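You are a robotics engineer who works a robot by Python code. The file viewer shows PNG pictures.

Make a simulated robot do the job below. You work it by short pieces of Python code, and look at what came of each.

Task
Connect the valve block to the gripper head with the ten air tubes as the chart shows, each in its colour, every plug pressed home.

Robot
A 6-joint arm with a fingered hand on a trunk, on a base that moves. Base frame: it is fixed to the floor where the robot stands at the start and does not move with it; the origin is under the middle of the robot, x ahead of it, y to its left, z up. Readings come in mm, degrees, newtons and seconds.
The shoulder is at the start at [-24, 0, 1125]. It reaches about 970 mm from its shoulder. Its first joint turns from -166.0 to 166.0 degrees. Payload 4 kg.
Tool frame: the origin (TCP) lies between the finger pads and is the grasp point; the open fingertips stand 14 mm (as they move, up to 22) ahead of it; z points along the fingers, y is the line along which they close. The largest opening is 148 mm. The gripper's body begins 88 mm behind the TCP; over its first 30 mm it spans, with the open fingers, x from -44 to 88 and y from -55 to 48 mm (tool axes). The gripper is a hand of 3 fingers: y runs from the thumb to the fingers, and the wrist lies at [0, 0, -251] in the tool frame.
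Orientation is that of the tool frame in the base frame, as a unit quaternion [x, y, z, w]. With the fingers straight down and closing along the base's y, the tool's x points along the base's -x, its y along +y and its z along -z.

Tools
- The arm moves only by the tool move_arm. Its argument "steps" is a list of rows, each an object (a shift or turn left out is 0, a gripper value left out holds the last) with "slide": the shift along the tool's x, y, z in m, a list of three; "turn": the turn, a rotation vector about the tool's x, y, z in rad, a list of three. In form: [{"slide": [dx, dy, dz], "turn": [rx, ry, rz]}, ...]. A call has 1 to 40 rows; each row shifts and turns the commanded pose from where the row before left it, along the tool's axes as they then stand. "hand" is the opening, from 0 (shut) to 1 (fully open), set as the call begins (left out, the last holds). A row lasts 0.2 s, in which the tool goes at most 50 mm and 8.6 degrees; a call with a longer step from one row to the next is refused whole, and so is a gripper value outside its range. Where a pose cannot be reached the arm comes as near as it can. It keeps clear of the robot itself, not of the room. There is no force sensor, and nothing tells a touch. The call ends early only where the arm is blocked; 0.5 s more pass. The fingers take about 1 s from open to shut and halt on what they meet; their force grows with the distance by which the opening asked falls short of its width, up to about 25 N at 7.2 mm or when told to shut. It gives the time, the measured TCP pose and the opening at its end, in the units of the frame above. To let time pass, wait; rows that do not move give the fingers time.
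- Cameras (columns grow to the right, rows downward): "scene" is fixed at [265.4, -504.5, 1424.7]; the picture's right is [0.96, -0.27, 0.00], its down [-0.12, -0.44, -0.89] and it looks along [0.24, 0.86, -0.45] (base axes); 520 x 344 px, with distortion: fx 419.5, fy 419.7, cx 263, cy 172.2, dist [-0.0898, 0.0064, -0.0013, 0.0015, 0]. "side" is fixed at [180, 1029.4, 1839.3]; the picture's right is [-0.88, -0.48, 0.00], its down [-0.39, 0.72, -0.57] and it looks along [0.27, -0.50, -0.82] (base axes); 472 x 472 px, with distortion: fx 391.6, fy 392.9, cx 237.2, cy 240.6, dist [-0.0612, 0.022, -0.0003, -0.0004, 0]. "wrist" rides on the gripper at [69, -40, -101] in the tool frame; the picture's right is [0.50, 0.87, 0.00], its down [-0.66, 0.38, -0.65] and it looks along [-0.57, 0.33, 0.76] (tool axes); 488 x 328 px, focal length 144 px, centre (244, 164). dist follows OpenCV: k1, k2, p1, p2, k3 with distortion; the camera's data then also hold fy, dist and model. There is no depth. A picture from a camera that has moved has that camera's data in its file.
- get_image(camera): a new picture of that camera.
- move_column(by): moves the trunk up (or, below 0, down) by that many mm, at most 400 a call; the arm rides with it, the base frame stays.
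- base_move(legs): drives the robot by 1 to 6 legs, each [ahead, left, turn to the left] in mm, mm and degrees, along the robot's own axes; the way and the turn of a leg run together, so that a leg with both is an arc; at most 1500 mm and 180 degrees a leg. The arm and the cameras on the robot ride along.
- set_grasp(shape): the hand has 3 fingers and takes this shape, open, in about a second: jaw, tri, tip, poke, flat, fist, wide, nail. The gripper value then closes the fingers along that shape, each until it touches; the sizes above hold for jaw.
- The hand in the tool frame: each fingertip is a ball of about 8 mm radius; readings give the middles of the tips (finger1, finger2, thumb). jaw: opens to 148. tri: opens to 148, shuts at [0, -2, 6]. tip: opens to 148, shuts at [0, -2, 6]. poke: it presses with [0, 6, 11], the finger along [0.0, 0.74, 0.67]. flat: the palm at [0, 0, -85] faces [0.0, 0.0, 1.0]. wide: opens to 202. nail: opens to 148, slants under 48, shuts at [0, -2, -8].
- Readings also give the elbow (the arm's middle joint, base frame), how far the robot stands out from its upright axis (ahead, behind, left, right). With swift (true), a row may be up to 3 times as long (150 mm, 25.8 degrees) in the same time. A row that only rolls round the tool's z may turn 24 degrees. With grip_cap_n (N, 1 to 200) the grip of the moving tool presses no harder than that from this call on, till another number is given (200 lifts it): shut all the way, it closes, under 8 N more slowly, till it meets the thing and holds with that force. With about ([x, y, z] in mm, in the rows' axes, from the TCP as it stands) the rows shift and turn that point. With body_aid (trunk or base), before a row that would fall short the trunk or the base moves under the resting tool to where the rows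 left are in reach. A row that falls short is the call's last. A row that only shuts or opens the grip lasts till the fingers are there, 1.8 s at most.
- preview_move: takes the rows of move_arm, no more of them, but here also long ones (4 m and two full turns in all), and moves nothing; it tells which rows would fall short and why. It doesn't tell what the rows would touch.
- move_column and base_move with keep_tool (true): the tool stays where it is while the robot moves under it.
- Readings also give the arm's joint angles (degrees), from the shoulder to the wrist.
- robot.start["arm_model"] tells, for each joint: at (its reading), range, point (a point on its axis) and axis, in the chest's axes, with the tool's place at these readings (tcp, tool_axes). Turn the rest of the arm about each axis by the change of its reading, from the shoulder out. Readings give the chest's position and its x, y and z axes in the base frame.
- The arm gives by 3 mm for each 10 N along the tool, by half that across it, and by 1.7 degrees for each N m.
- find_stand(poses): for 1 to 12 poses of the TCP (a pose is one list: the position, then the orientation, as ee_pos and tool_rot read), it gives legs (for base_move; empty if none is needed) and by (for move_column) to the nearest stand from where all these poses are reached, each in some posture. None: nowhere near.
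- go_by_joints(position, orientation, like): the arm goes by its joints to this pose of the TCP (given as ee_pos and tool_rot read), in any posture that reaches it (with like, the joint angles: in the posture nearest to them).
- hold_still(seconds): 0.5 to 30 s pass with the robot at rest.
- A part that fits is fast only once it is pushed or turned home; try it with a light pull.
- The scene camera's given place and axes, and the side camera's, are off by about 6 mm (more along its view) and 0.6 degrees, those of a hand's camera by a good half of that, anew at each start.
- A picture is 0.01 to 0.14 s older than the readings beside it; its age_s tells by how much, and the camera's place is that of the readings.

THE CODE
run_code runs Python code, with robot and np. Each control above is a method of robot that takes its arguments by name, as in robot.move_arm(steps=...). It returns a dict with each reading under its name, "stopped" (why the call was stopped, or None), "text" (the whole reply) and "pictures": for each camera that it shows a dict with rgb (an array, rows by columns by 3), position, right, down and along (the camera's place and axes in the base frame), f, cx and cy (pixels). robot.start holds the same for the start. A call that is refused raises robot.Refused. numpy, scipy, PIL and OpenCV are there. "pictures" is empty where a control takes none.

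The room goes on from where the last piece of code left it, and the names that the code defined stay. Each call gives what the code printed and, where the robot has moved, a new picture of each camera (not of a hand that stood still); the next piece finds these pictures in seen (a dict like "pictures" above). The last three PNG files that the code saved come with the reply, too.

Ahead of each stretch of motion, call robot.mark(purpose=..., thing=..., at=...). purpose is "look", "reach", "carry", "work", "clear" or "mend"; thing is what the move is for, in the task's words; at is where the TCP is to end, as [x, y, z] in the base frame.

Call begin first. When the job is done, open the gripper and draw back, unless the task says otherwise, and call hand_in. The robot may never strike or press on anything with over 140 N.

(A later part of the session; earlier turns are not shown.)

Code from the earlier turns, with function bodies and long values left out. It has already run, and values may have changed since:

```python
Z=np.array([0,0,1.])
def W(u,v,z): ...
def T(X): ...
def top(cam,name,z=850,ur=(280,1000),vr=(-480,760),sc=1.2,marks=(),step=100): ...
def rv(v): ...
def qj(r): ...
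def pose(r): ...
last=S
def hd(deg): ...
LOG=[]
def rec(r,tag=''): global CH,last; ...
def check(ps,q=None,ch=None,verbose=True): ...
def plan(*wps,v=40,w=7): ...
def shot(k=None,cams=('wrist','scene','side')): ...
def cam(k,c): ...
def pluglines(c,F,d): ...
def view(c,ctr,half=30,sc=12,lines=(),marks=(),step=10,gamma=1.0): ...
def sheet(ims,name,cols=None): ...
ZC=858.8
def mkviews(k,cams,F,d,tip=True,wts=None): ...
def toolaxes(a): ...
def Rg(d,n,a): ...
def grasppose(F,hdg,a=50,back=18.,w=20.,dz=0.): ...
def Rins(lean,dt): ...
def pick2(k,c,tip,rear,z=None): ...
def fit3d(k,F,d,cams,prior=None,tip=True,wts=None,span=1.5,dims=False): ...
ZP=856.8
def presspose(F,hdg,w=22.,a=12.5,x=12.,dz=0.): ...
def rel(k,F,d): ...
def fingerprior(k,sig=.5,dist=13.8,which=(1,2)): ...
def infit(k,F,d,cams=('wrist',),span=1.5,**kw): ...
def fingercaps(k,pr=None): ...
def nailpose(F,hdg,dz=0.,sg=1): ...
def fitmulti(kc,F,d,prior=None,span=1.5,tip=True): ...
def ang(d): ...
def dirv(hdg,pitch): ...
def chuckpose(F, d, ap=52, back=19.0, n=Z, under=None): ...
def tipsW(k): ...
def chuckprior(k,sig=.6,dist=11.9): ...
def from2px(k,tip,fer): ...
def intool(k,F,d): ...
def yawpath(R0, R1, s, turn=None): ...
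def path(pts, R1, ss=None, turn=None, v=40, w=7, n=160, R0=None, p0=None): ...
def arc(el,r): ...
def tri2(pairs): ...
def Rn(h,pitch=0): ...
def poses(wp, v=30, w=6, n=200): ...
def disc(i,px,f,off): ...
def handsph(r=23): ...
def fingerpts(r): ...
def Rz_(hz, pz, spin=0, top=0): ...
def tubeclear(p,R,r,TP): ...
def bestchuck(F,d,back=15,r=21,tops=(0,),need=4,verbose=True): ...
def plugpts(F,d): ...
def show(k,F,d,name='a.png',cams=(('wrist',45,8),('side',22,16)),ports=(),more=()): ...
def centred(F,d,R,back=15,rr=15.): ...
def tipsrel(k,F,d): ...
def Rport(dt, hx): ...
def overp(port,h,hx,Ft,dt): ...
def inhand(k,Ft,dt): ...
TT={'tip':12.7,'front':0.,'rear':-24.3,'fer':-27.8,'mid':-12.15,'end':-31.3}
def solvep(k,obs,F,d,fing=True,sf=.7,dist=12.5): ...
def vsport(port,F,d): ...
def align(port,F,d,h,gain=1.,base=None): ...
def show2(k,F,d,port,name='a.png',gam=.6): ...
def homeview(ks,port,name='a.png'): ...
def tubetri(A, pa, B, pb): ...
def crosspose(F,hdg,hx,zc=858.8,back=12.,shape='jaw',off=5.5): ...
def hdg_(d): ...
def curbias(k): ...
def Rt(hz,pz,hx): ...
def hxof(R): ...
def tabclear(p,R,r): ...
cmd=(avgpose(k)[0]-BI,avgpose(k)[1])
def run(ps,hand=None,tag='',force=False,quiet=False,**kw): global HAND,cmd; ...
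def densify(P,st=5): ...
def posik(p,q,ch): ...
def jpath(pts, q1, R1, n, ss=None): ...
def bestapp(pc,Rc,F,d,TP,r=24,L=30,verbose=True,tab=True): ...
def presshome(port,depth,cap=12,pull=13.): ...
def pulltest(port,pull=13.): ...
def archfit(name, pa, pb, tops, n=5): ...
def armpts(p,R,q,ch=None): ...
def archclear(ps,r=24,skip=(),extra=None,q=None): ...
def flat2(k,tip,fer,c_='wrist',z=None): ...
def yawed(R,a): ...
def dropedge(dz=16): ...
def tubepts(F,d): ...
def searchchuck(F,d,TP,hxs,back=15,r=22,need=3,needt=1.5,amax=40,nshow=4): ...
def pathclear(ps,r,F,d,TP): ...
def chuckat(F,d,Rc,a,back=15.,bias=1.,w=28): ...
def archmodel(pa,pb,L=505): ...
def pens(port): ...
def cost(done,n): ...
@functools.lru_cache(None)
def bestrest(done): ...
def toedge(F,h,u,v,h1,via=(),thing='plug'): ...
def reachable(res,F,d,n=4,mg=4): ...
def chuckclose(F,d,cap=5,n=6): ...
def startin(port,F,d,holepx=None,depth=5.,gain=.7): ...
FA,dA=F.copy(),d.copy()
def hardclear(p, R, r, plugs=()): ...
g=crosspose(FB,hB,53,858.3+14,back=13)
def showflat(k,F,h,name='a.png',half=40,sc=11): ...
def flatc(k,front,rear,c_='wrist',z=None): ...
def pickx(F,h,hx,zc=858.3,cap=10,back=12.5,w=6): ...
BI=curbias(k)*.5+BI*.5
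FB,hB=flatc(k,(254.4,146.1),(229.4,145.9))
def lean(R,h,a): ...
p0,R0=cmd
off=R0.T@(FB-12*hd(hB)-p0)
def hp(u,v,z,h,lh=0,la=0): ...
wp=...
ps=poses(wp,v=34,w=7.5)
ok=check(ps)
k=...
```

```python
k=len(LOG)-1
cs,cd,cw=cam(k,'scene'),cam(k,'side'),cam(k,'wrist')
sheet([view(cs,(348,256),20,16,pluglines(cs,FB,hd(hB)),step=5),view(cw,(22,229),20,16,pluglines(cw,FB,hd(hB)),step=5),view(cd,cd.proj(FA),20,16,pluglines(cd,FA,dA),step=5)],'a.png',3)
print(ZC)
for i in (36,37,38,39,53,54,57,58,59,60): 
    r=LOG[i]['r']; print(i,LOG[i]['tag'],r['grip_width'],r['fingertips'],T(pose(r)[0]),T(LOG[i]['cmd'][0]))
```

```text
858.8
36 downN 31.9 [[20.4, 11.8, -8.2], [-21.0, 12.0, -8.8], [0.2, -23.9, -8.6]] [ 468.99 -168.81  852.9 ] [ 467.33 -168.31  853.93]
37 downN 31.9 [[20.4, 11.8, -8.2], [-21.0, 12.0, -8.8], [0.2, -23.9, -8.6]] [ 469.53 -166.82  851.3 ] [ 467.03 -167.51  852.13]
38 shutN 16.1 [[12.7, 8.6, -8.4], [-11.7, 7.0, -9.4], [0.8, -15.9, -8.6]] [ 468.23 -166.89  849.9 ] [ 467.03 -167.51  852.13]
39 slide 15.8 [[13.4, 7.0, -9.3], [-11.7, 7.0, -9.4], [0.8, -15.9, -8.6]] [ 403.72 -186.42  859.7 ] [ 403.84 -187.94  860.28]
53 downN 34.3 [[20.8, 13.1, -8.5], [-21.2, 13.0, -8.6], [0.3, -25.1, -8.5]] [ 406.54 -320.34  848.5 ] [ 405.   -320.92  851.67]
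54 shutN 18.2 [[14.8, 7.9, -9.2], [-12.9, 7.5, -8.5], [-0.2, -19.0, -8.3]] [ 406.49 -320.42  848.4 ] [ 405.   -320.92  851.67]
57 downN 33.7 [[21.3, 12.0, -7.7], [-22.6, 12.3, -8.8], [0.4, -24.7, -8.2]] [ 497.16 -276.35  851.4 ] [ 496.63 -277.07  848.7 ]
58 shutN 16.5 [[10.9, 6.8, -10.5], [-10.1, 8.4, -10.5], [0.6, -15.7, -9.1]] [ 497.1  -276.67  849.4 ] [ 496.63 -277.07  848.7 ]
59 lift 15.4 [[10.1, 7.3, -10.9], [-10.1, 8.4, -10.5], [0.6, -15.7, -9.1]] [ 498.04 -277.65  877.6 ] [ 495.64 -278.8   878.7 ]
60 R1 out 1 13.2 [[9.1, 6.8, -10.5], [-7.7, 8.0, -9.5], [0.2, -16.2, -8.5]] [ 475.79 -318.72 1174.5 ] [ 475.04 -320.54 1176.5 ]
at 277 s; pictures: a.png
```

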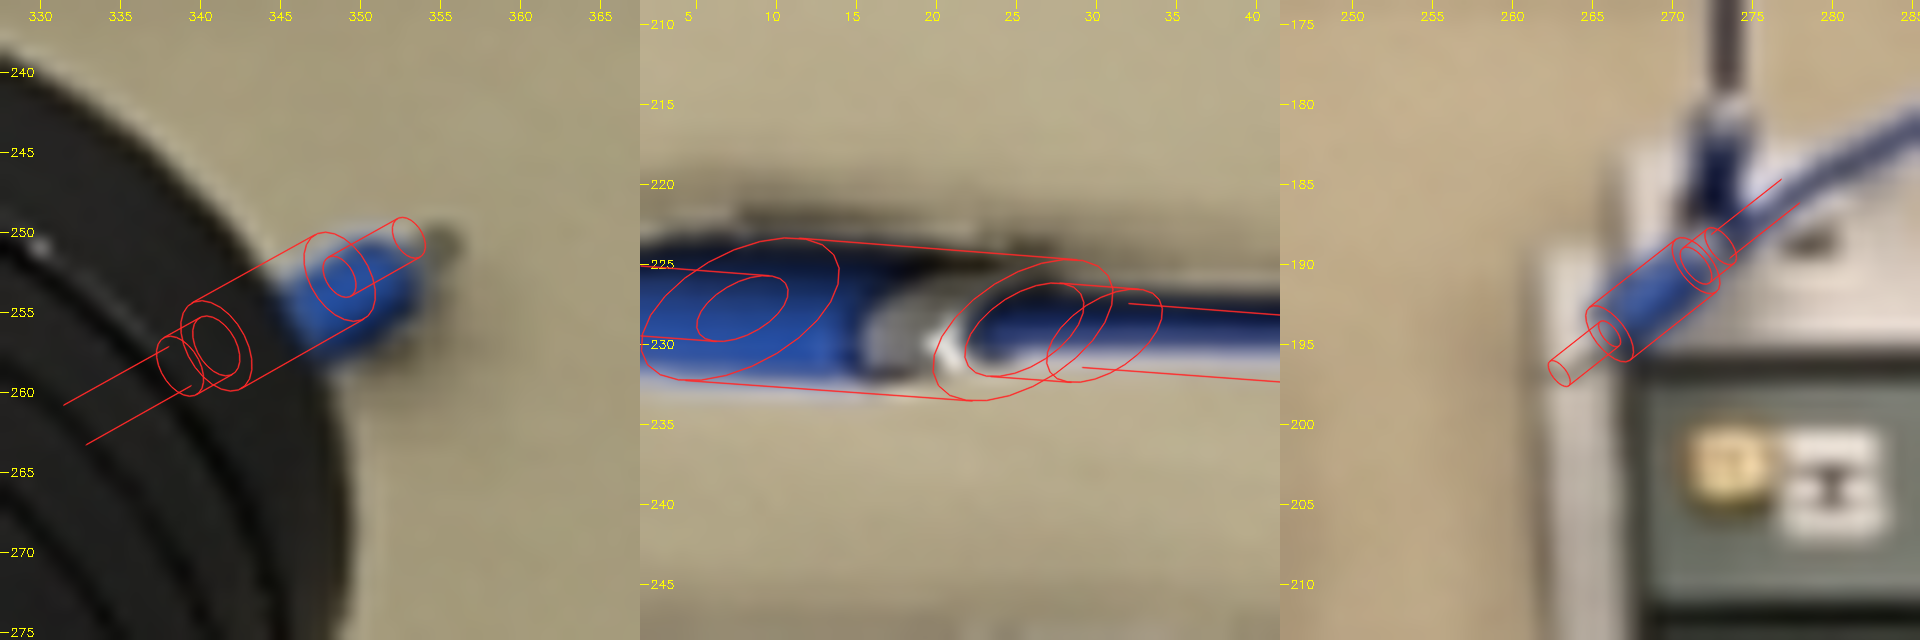

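```python
def setshape(s):
    r=robot.set_grasp(shape=s); return rec(r,s)
FB=FB+hd(hB)*7+W(0,-2,0); 
g=crosspose(FB,hB,53,858.3+14,back=12.5,shape='nail')
robot.mark(purpose='mend',thing='free plug of the second blue tube',at=[float(x) for x in g[0]-Z*14])
R1=yawed(cmd[1],35)
k=run(path([W(300,-340,895),W(370,-315,915)],R1,ss=[.3,1],v=42,w=14),hand=.5,tag='up',force=True,quiet=True)
setshape('nail')
ps=path([W(520,-250,925),W(610,-190,895),g[0]+Z*8,g[0]],g[1],ss=[.55,.92,1,1],v=42,w=16)
k=run(ps,hand=32/148,tag='preN',force=True); shot(); print('bias',T(curbias(k)).round(1))
showflat(k,FB,hB)
```

```text
Traceback (most recent call last):
  File "code170", line 7, in <module>
    k=run(path([W(300,-340,895),W(370,-315,915)],R1,ss=[.3,1],v=42,w=14),hand=.5,tag='up',force=True,quiet=True)
  File "code113", line 10, in run
    r=robot.move_arm(**args); cmd=(seg[-1][0].copy(),seg[-1][1].copy()); k=rec(r,tag)
Refused: row 2 steps farther than a row can; nothing moved
at 277 s; pictures: scene, wrist, side
```

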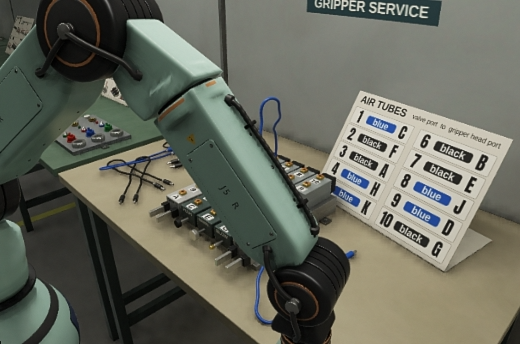

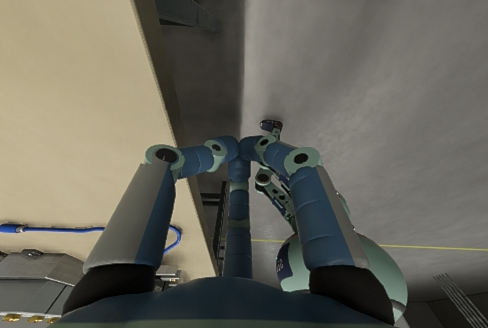

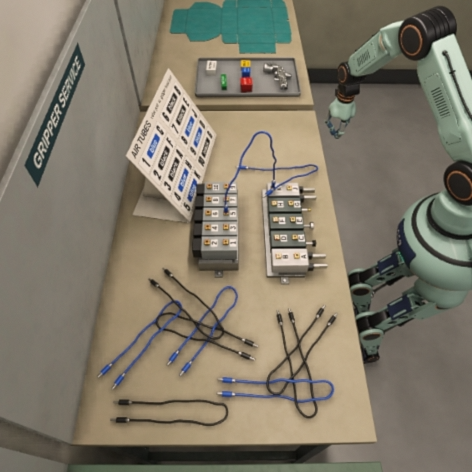

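```python
k=run(path([W(300,-340,895),W(370,-315,915)],R1,ss=[.3,1],v=42,w=8.3),hand=.5,tag='up',force=True,quiet=True)
setshape('nail')
ps=path([W(520,-250,925),W(610,-190,895),g[0]+Z*8,g[0]],g[1],ss=[.55,.92,1,1],v=42,w=8.3)
k=run(ps,hand=32/148,tag='preN',force=True); shot(); print('bias',T(curbias(k)).round(1))
showflat(k,FB,hB)
```

```text
t=278.7 stop: None TCP(uvz) [ 372.35 -313.42  911.4 ] err(uvz) [ 2.35  1.58 -3.6 ] rot [ 0.03  0.16 -0.12] w 73.4 [[38.9, 21.8, 5.6], [-40.2, 22.6, 5.9], [1.3, -45.5, 6.1]] q [ 53.  38.  92.   8.  46. 113.]
rows 19 ik True margin 55 maxdq 6 min|j5| 47 clear 32 table:fing q [27. 56. 59.  4. 59.  9.]
t=283.9 stop: None TCP(uvz) [ 633.81 -170.37  867.  ] err(uvz) [ 2.88  2.38 -0.02] rot [ 0.25 -0.07 -0.11] w 32.2 [[21.6, 12.0, -8.6], [-20.8, 11.4, -7.9], [-0.3, -24.2, -7.8]] q [27. 56. 58.  4. 59.  9.]
bias [ 3.3  2.4 -1.2]
model px tip [267.2 156. ] fer [221.6 155.8]
at 284 s; pictures: scene, wrist, side, a.png
```

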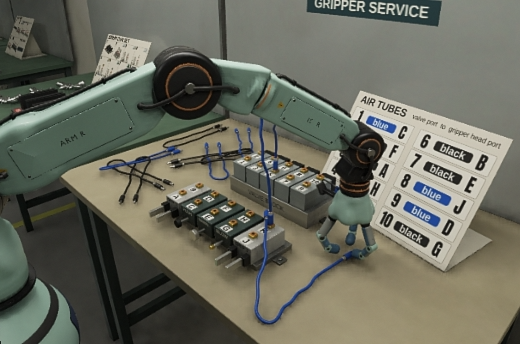

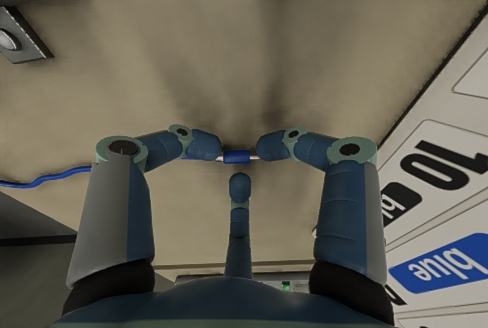

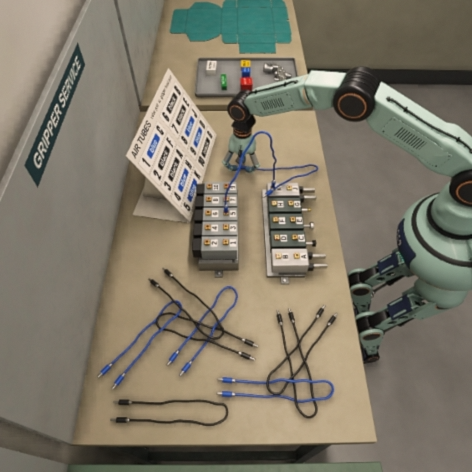

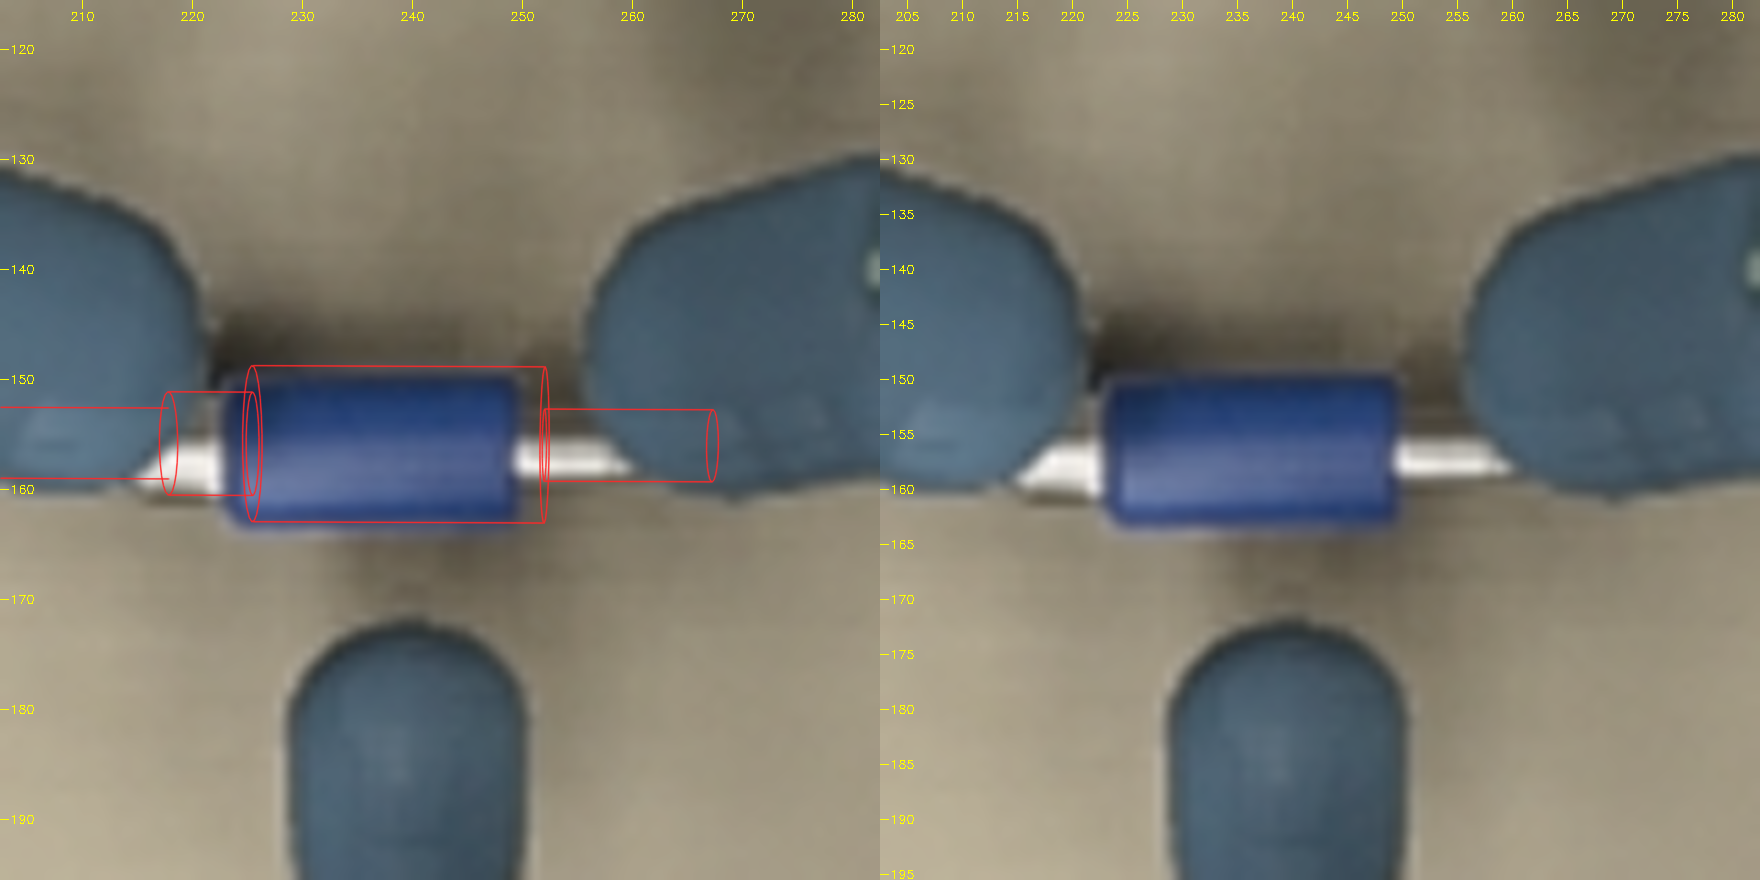

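```python
def pickn(F,h,hx,zc=858.0,cap=5,back=12.5,lift=16):
    g=crosspose(F,h,hx,zc,back=back,shape='nail')
    k1=run(plan(g,v=7),tag='downN',force=True,quiet=True)
    k2=run([cmd]*4,hand=0,tag='shutN',force=True,quiet=True,grip_cap_n=cap); shot(k2,('wrist',)); tipsrel(k2,F,hd(h)); print(T(tipsW(k2))[:,2].round(1))
    if not 11<last['grip_width']<21: return k2
    p,R=cmd; k=run([(p+Z*t,R) for t in np.arange(8,lift+1,8)],tag='liftN',force=True,quiet=True); shot(); return k
FB,hB=flatc(k,(249.5,156.3),(223,156.5))
BI=W(3,2,-2.2)
robot.mark(purpose='reach',thing='free plug of the second blue tube',at=[float(x) for x in cmd[0]-Z*15])
k=pickn(FB,hB,53)
showflat(k,FB+Z*16,hB)
```

```text
F [ 642.  -178.5  856.8] hdg 353.6 len 24.4 (24.3)
t=284.9 stop: None TCP(uvz) [ 630.93 -170.59  850.8 ] err(uvz) [ 3.74  3.05 -1.4 ] rot [ 0.25 -0.06 -0.08] w 32.2 [[21.6, 12.0, -8.6], [-20.3, 11.5, -7.8], [-0.3, -24.2, -7.8]] q [27. 57. 59.  4. 58.  8.]
t=286.4 stop: None TCP(uvz) [ 630.93 -170.59  850.6 ] err(uvz) [ 3.74  3.05 -1.6 ] rot [0.34 0.07 0.  ] w 16.2 [[13.5, 5.9, -8.8], [-14.3, 8.0, -8.4], [0.3, -16.0, -9.0]] q [27. 57. 59.  4. 58.  8.]
tips: dist to axis [14.8 10.7 14.4] along [ -0.3 -12.4 -25.8]
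[859.3 858.7 859.5]
t=287.3 stop: None TCP(uvz) [ 630.3  -171.72  865.8 ] err(uvz) [ 3.1   1.91 -2.4 ] rot [ 0.25 -0.06 -0.08] w 16.1 [[13.0, 6.5, -8.0], [-15.2, 7.5, -7.5], [0.3, -16.0, -9.0]] q [27. 56. 59.  4. 59.  8.]
model px tip [271.4 166.6] fer [220.7 166.3]
at 287 s; pictures: scene, wrist, side, a.png
```

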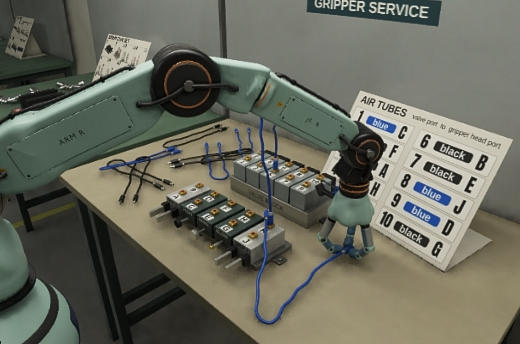

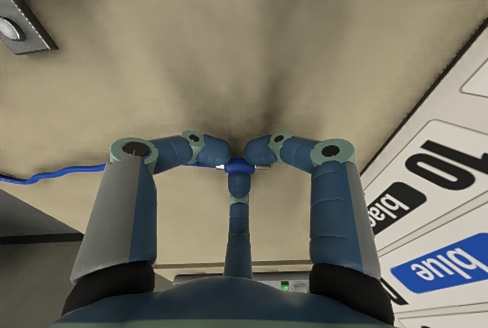

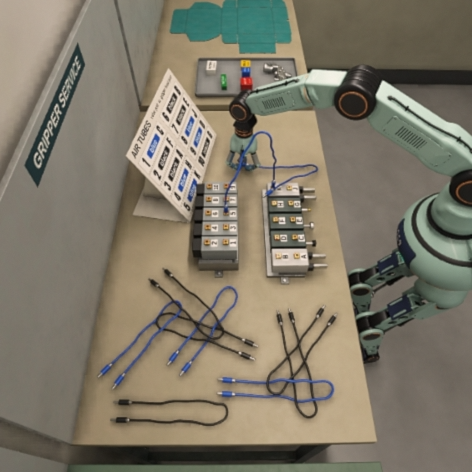

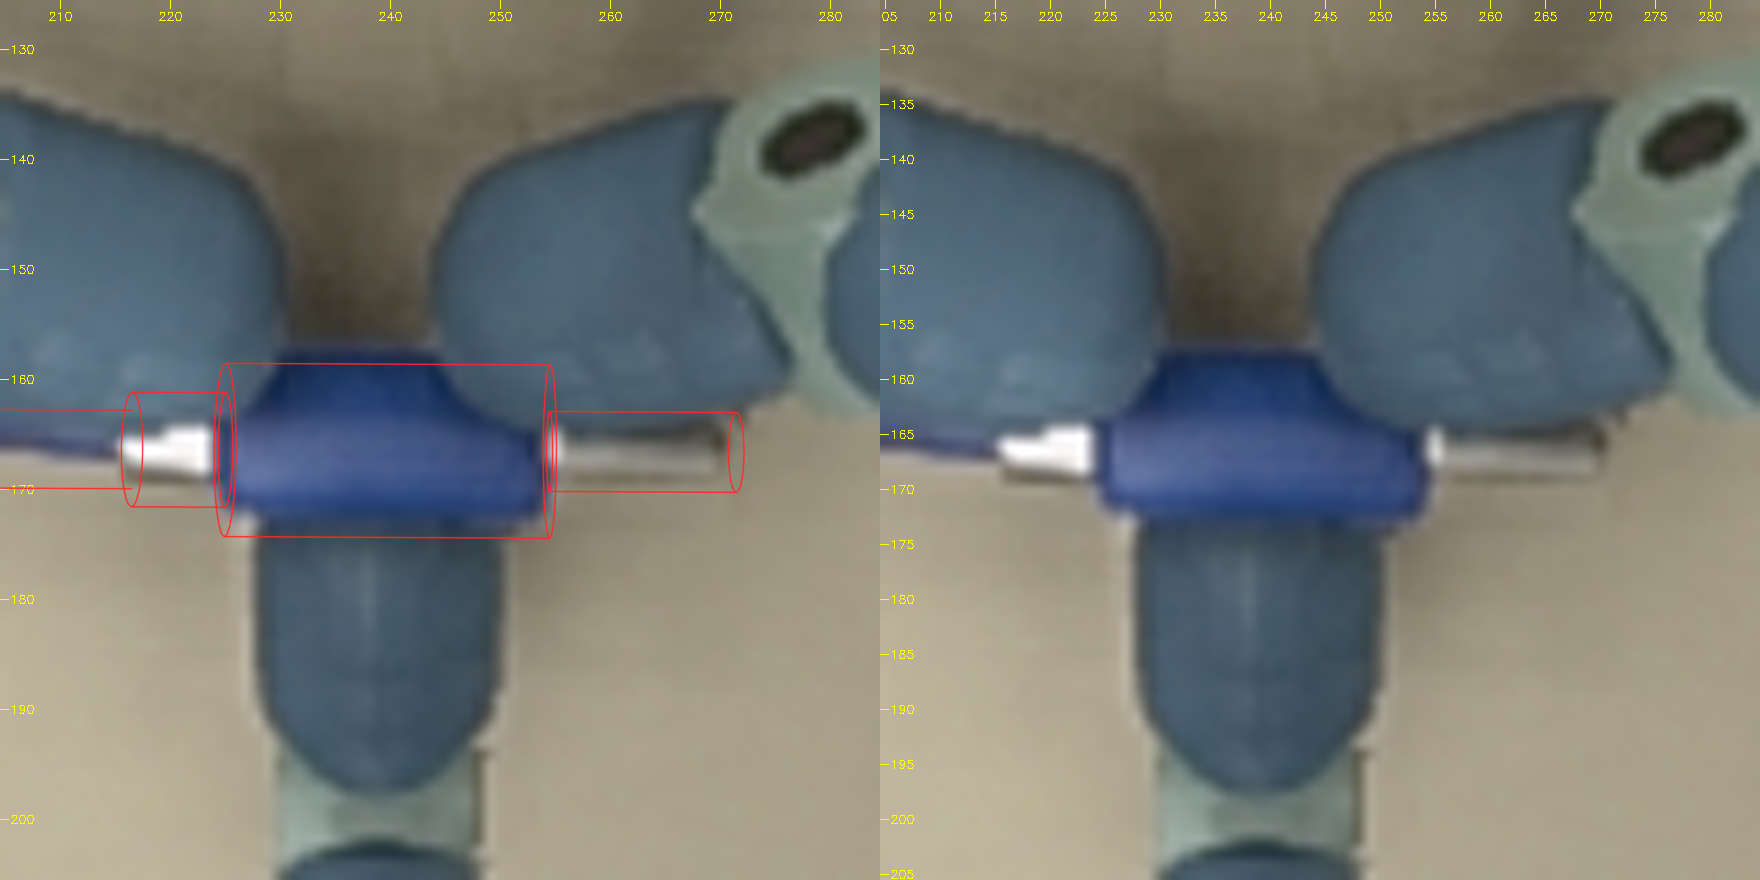

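```python
p0,R0=cmd; off=R0.T@(FB+Z*16-12*hd(hB)-p0)
wp=[hp(630,-205,915,345,-35,2),hp(630,-255,975,332,-35,8),hp(605,-330,1060,305,-38,18),hp(515,-370,1095,258,-45,14),hp(395,-360,1005,208,-50,4),hp(305,-349,895,186),hp(270,-347,860,183)]
ps=poses(wp,v=34,w=7.5); print(min(archclear(ps,14)))
robot.mark(purpose='carry',thing='plug of the second blue tube, to the table edge for an end-on grip',at=[float(x) for x in ps[-1][0]])
k=run(ps,tag='edge',force=True); shot()
sheet([top(cam(k,'side'),None,z=853,ur=(200,800),vr=(-520,100),sc=1.4)],'b.png',1)
```

```text
95
rows 29 ik True margin 36 maxdq 7 min|j5| 37 clear 27 table:fing q [ 64.  42.  98.  11.  37. 135.]
t=293.6 stop: None TCP(uvz) [ 275.9  -346.55  854.1 ] err(uvz) [ 2.48  3.45 -1.3 ] rot [ 0.11  0.03 -0.19] w 11.1 [[7.5, 3.5, -11.1], [-8.2, 5.0, -10.3], [-0.6, -13.3, -10.3]] q [ 63.  42.  98.  11.  37. 135.]
at 294 s; pictures: scene, wrist, side, b.png
```

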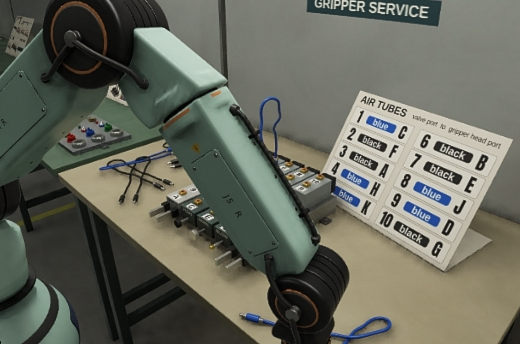

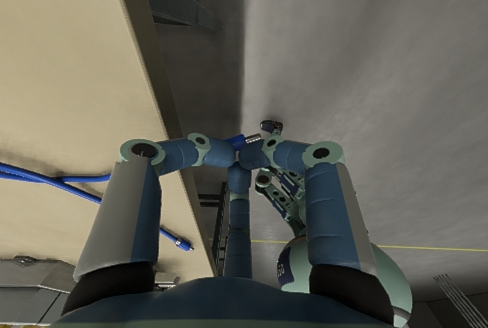

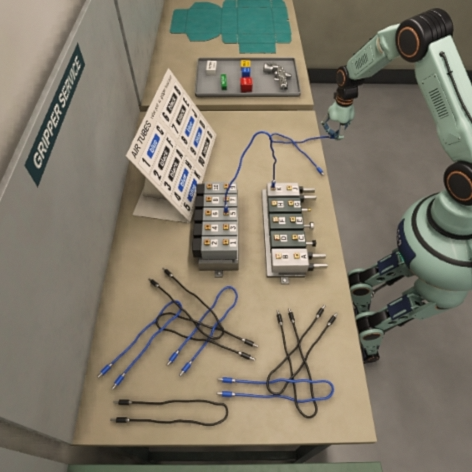

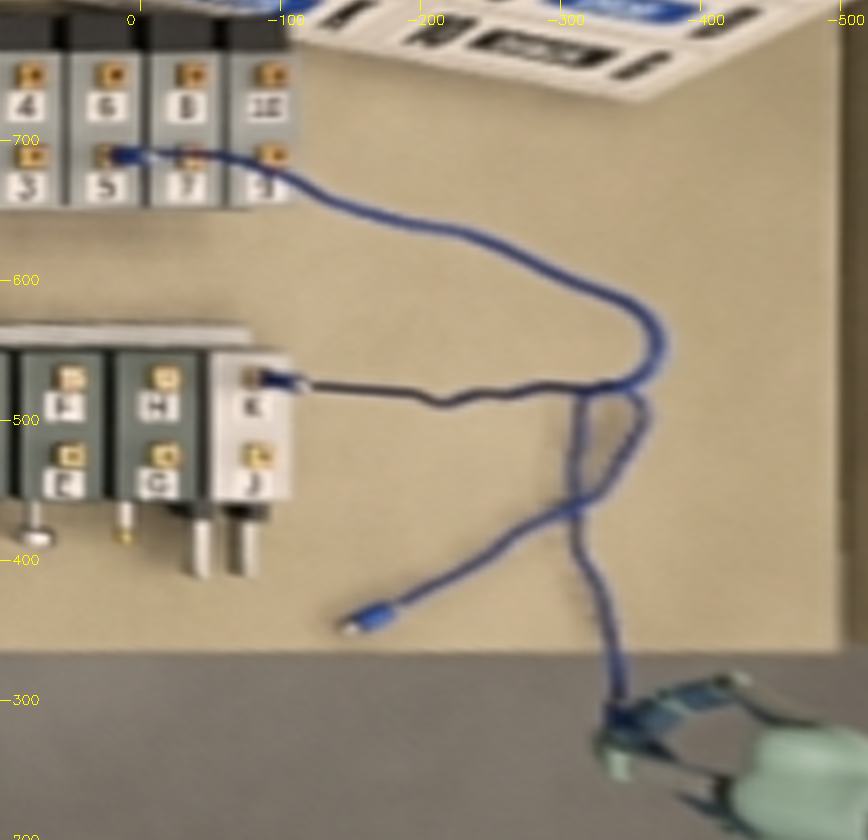

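```python
cw=cam(k,'wrist')
sheet([view(cw,(240,155),40,11,gamma=.7,step=5),view(cw,(70,190),60,7,gamma=.7)],'a.png',2)
print(T(tipsW(k)).round(1))
```

```text
[[ 269.3 -351.8  864.9]
 [ 275.2 -337.2  864.1]
 [ 288.  -352.3  864.1]]
at 294 s; pictures: a.png
```

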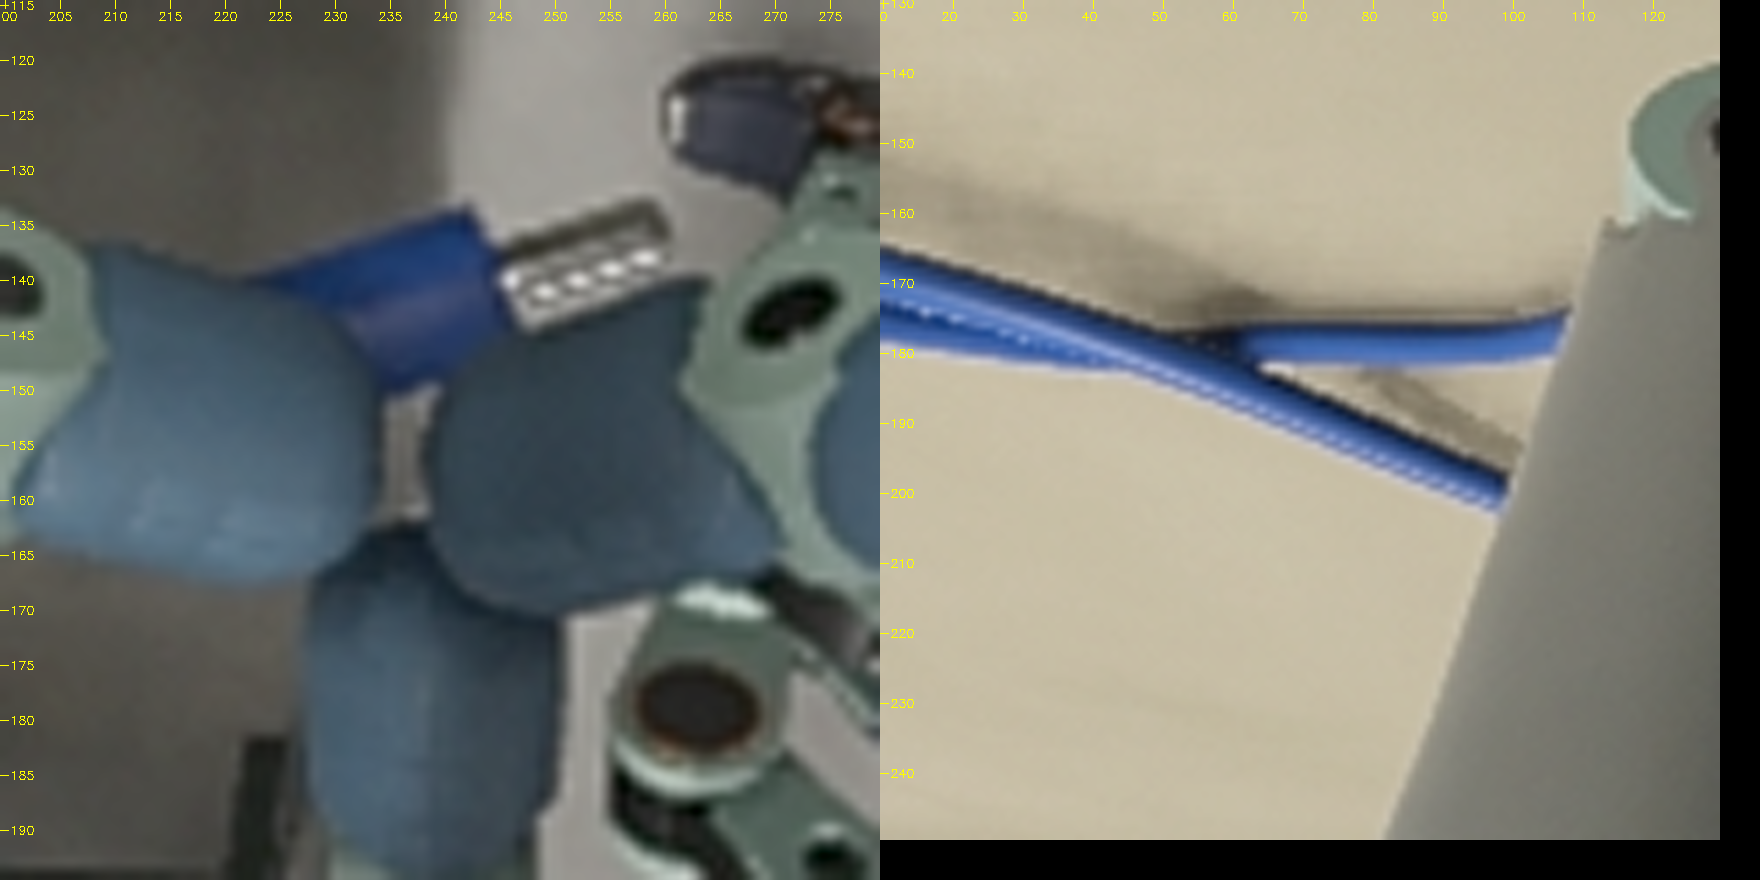

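```python
k0=len(LOG)-1
p,R=cmd
robot.mark(purpose='clear',thing='plug at the table edge',at=[float(x) for x in p+W(25,0,40)])
k=run(poses([(p+W(3,0,12),R),(p+W(25,0,40),lean(R,180,18))],v=14,w=6),hand=44/148,tag='relE',force=True,quiet=True); shot(k,('wrist',))
k1=setshape('jaw'); shot()
cw=cam(k1,'wrist'); cd=cam(k1,'side')
sheet([view(cw,(235,140),45,10,gamma=.7,step=5),view(cd,cd.proj(W(280,-345,840)),22,20,gamma=.8,step=5)],'a.png',2)
```

```text
t=295.5 stop: None TCP(uvz) [ 300.86 -347.03  892.4 ] err(uvz) [ 2.44  2.97 -3.  ] rot [ 0.12 -0.28 -0.27] w 41.9 [[26.2, 14.9, -8.1], [-25.9, 14.7, -8.4], [0.3, -29.8, -8.5]] q [ 55.  45.  85. -10.  57. 158.]
at 296 s; pictures: scene, wrist, side, a.png
```

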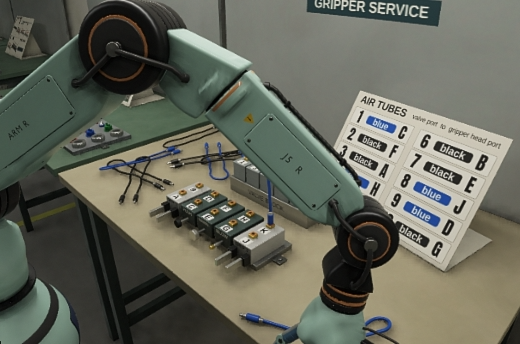

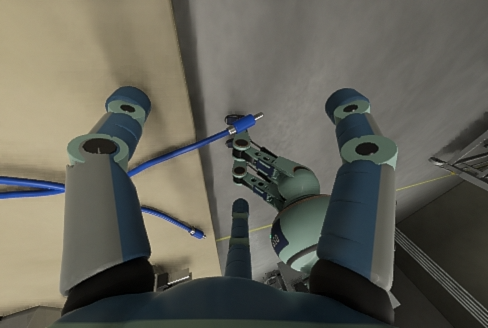

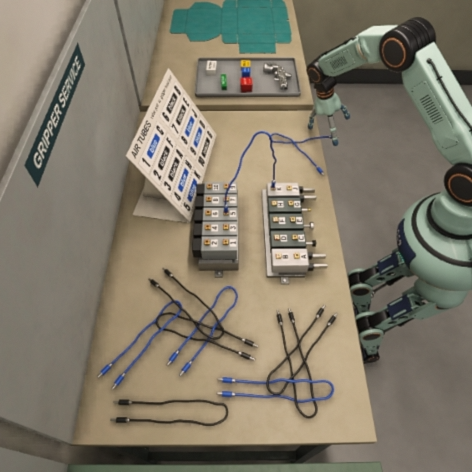

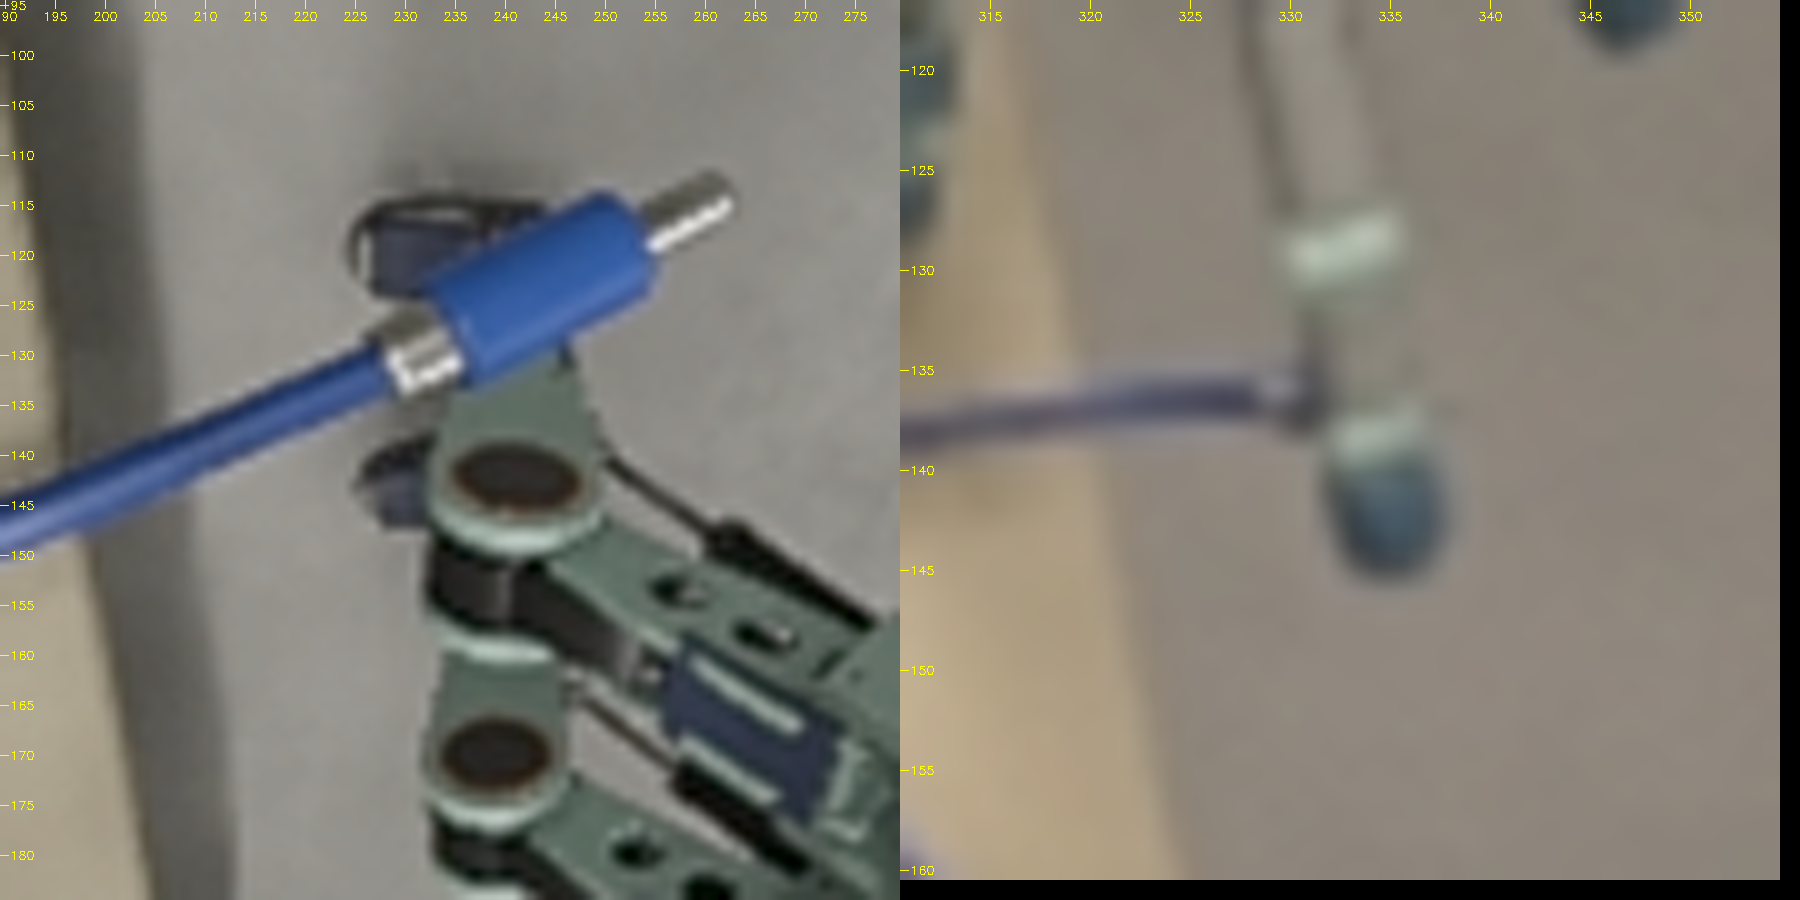

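```python
F,d=solvep(k1,[('wrist','tip',(261.8,113.8)),('wrist','front',(252.8,118.5)),('wrist','rear',(234.5,128.2)),('wrist','end',(228,131)),('side','fer',(330,136.3),.6),((k0,'wrist'),'tip',(259.3,136.2),.8),((k0,'wrist'),'front',(244.6,140.2),.8)],W(268,-342,838),dirv(180,-20),fing=False)
print(T(F).round(1),'hdg %.0f pitch %.0f'%(hdg_(d),np.degrees(np.arcsin(d[2]))))
TP=tubepts(F,d); print(T(TP)[[0,5,9,-1]].round())
res=searchchuck(F,d,TP,range(0,360,10),back=28.5,r=20)
o=reachable(res,F,d,8)
```

```text
res [ 0.4  0.1 -1.   0.7 -0.9 -0.1  0.9  0.1 -1.8 -1.   0.9 -0.9  0.5  0.1]
[ 271.8 -355.   841.8] hdg 193 pitch -18
[[ 301. -349.  851.]
 [ 320. -344.  853.]
 [ 335. -341.  854.]
 [ 403. -325.  860.]]
score a hz pz hx tab tube az
[]
at 296 s; pictures: none, as the robot has not moved
```

```python
res=searchchuck(F,d,TP,range(0,360,5),back=15,r=20,need=2.5,needt=1.)
o=reachable(res,F,d,10)
print(hxof(cmd[1]),qj(last))
```

```text
score a hz pz hx tab tube az
[[ 30.  32. 203. -49. 100.   3.  10. 275.]
 [ 30.  32. 203. -49. 220.   3.  10.  35.]
 [ 30.  33. 218. -43. 105.   3.   7. 295.]
 [ 30.  33. 218. -43. 225.   3.   7.  55.]]
[ 32 203 -49 100   3  10 275] [ 45.  53.  85. -38.  61. -30.]
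[ 32 203 -49 220   3  10  35] [  45.   53.   85.  -38.   61. -150.]
[ 33 218 -43 105   3   7 295] [ 42.  51.  94. -53.  55. -15.]
[ 33 218 -43 225   3   7  55] [  42.   51.   94.  -53.   55. -135.]
[ 33 208 -49 100   4   9 279] [ 45.  51.  88. -41.  57. -25.]
[ 33 208 -49 220   4   9  39] [  45.   51.   88.  -41.   57. -145.]
[ 32 203 -49 340   3   3 155] [ 45.  53.  85. -38.  61.  90.]
[ 34 193 -52  95   4   9 262] [ 47.  54.  79. -30.  65. -34.]
[ 34 193 -52 335   4   8 142] [ 47.  54.  79. -30.  65.  86.]
[ 34 193 -52 215   4   9  22] [  47.   54.   79.  -30.   65. -154.]
243.0 [ 54.7  44.6  84.9  -9.6  57.1 158.4]
at 296 s; pictures: none, as the robot has not moved
```

```python
def bent(F,d,dl,back=15):
    C=F-back*d; s_=(T(C)[0]-335)/T(d)[0]; E=C-d*s_; ax=np.cross(d,-Z); ax/=np.linalg.norm(ax)
    C2=E+rv(ax*dl/s_)@(C-E); d2=rv(ax*1.25*dl/s_)@d; return C2+back*d2,d2
for dl in (5,10,15,20):
    F2,d2=bent(F,d,dl); print('dl',dl,T(F2).round(),np.degrees(np.arcsin(d2[2])).round())
    r2=searchchuck(F2,d2,tubepts(F2,d2),range(320,360,5),back=15,r=17,need=2.5,needt=0.,nshow=3)
```

```text
dl 5 [ 274. -354.  835.] -25.0
score a hz pz hx tab tube az
[[ 29.  31. 213. -52. 340.   3.   6. 164.]
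 [ 30.  32. 208. -55. 340.   4.   7. 158.]
 [ 31.  33. 193. -58. 335.   4.   7. 142.]]
dl 10 [ 277. -354.  829.] -31.0
score a hz pz hx tab tube az
[[ 29.  32. 218. -58. 340.   4.   6. 166.]
 [ 30.  32. 223. -55. 340.   3.   6. 171.]
 [ 30.  32. 213. -61. 340.   4.   7. 160.]]
dl 15 [ 281. -353.  824.] -38.0
score a hz pz hx tab tube az
[[ 29.  31. 223. -64. 340.   3.   6. 166.]
 [ 29.  32. 228. -61. 340.   3.   6. 172.]
 [ 29.  32. 198. -70. 335.   3.   7. 145.]]
dl 20 [ 285. -352.  818.] -45.0
score a hz pz hx tab tube az
[[ 28.  30. 218. -73. 335.   3.   8. 154.]
 [ 29.  31. 223. -73. 335.   3.   7. 155.]
 [ 29.  32. 208. -76. 335.   3.   8. 148.]]
at 296 s; pictures: none, as the robot has not moved
```

```python
def rollrows(p,R,ang,step=23):
    n=int(np.ceil(abs(ang)/step)); return [(p,R@rv(Z*np.radians(ang*i/n))) for i in range(1,n+1)]
Rc=Rt(200,-50,98); pc=centred(F,d,Rc,15)-BI
a=bestapp(pc,Rc,F,d,TP,r=22)
pre=pc+a*24
p,R=cmd
rr=rollrows(p,R,-138)
print(hxof(rr[-1][1]))
ps=rr+path([(p+pre)/2+Z*8,pre],Rc,ss=[.6,1],v=20,w=8.2,R0=rr[-1][1],p0=p)
print(pathclear(ps[len(rr):],22,F,d,TP)); check(ps)
```

```text
[[ 4.3 60.  80.   6.8  8.4  4. ]
 [ 4.3 30.  70.   6.2  7.8  4. ]
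 [ 4.3 15.  40.   4.3  7.   4.1]]
20.99999999999998
[22.2 12.   8.5]
rows 18 ik True margin 37 maxdq 23 min|j5| 57 clear 25 table:fing q [ 46.  50.  85. -35.  63. -32.]
at 296 s; pictures: none, as the robot has not moved
```

```python
robot.mark(purpose='reach',thing='plug of the second blue tube at the table edge',at=[float(x) for x in pc])
k=run(ps,hand=30/148,tag='preC',force=True,quiet=True); shot(); print('bias',T(curbias(k)).round(1))
def showp(k,F,d,name='a.png',half=36,sc=12,extra=()):
    cc=cam(k,'wrist'); c0=cc.proj(F-8*d); t=tipsW(k)
    ims=[view(cc,c0,half,sc,pluglines(cc,F,d),gamma=.7),view(cc,c0,half,sc,gamma=.7,step=5)]
    for c_ in extra:
        c2=cam(k,c_); ims+=[view(c2,c2.proj(F-8*d),18,sc*half//18,pluglines(c2,F,d),gamma=.7,step=5)]
    sheet(ims,name,2)
    for c_ in ('wrist',)+tuple(extra): print(c_,{n:tuple(cam(k,c_).proj(F+TT[n]*d).round(1)) for n in ('tip','front','rear','end')})
showp(k,F,d)
```

```text
t=300.3 stop: None TCP(uvz) [ 290.36 -346.53  875.  ] err(uvz) [ 2.35  2.36 -3.02] rot [ 0.1  -0.28  0.06] w 29.9 [[20.3, 10.9, 5.2], [-19.8, 10.9, 4.8], [-0.4, -22.8, 5.4]] q [ 46.  50.  85. -35.  63. -32.]
bias [ 3.1  3.1 -3.4]
wrist {'tip': (np.float64(238.1), np.float64(127.5)), 'front': (np.float64(244.0), np.float64(136.1)), 'rear': (np.float64(255.5), np.float64(152.9)), 'end': (np.float64(259.1), np.float64(158.2))}
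at 300 s; pictures: scene, wrist, side, a.png
```

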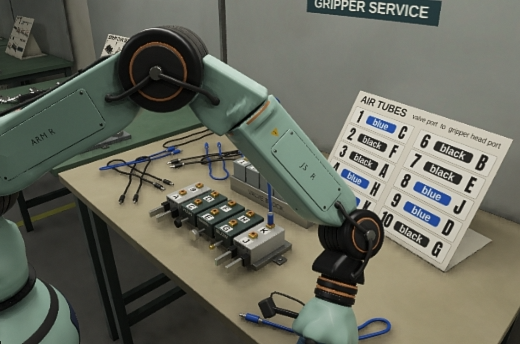

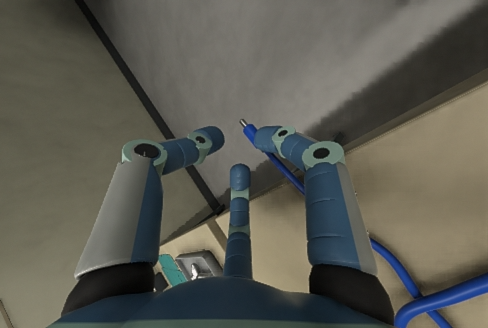

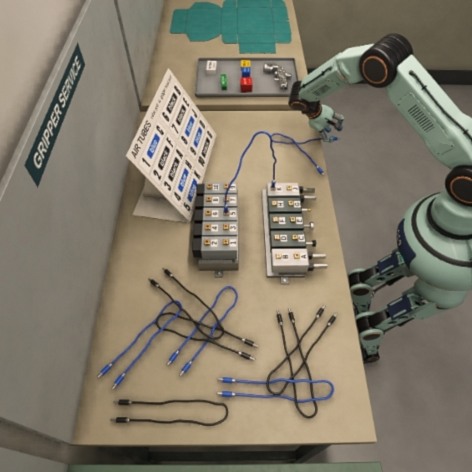

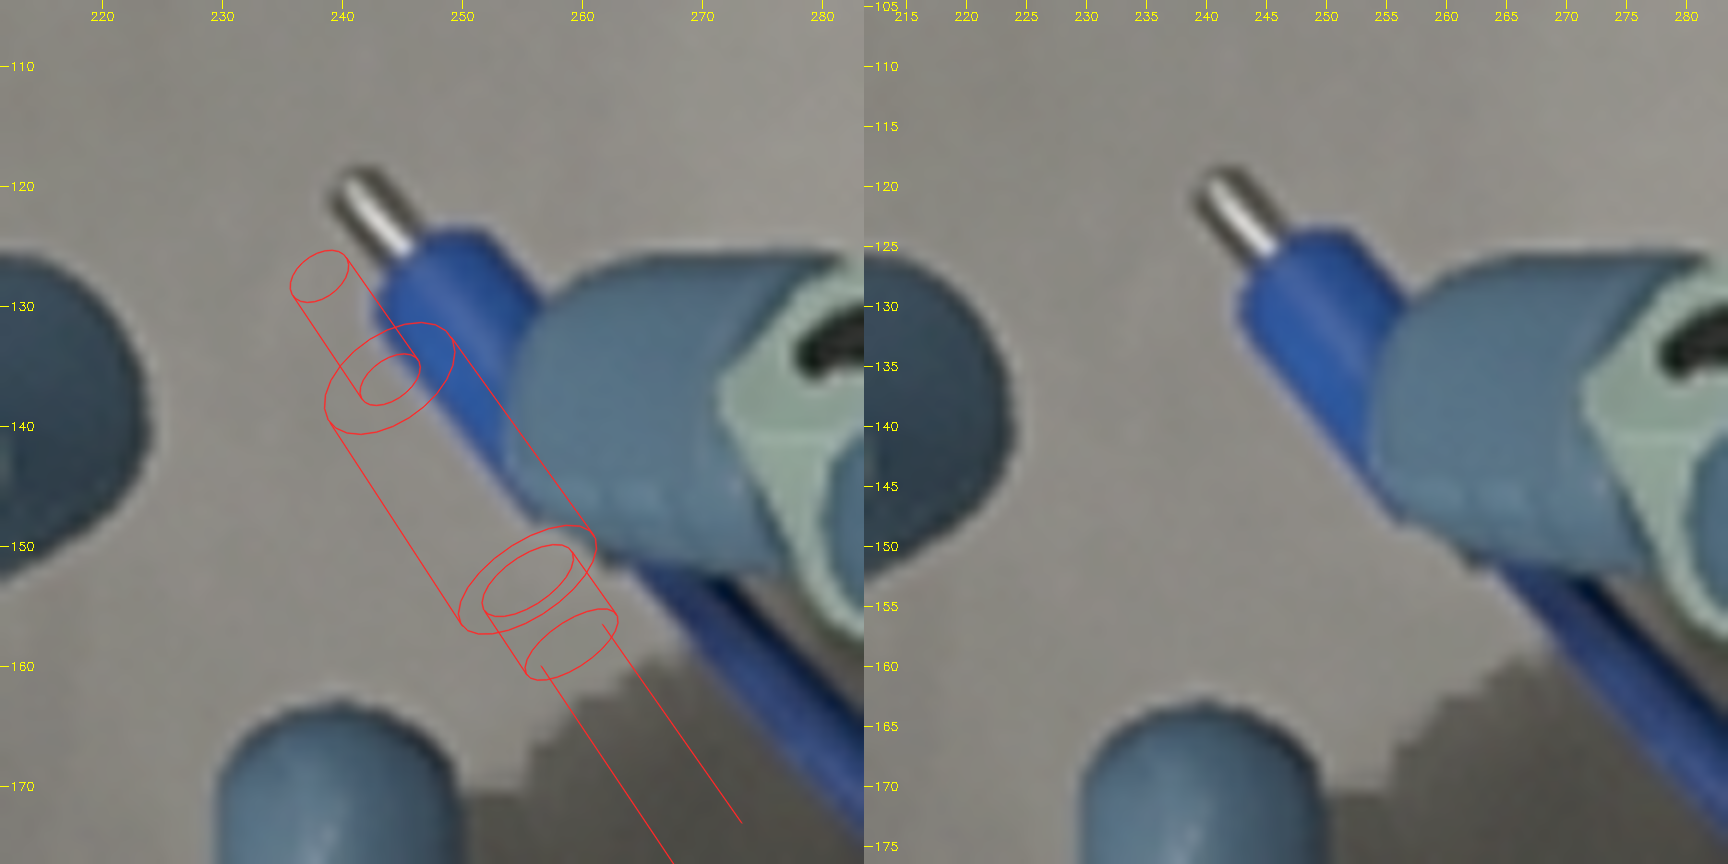

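```python
F,d=solvep(k,[('wrist','tip',(241.4,120.4)),('wrist','front',(248,128.6)),((k1,'wrist'),'tip',(261.8,113.8)),((k1,'wrist'),'front',(252.8,118.5)),((k1,'wrist'),'rear',(234.5,128.2)),((k1,'wrist'),'end',(228,131)),((k1,'side'),'fer',(330,136.3),.8),('wrist','rear',(261,144.3),1.)],F,d,fing=False)
print(T(F).round(1),'hdg %.0f pitch %.0f'%(hdg_(d),np.degrees(np.arcsin(d[2]))))
TP=tubepts(F,d)
res=searchchuck(F,d,TP,range(80,125,5),back=15,r=20,need=2.5,needt=1.)
showp(k,F,d)
```

```text
res [ 0.7  2.   1.3  1.4  1.2  1.2 -0.2  1.3  0.7 -0.7  2.9 -1.1 -0.6  3.   0.9  0.2]
[ 267.9 -350.8  833.6] hdg 194 pitch -13
score a hz pz hx tab tube az
[]
wrist {'tip': (np.float64(241.8), np.float64(121.4)), 'front': (np.float64(248.6), np.float64(129.3)), 'rear': (np.float64(261.9), np.float64(144.5)), 'end': (np.float64(266.1), np.float64(149.3))}
at 300 s; pictures: a.png
```

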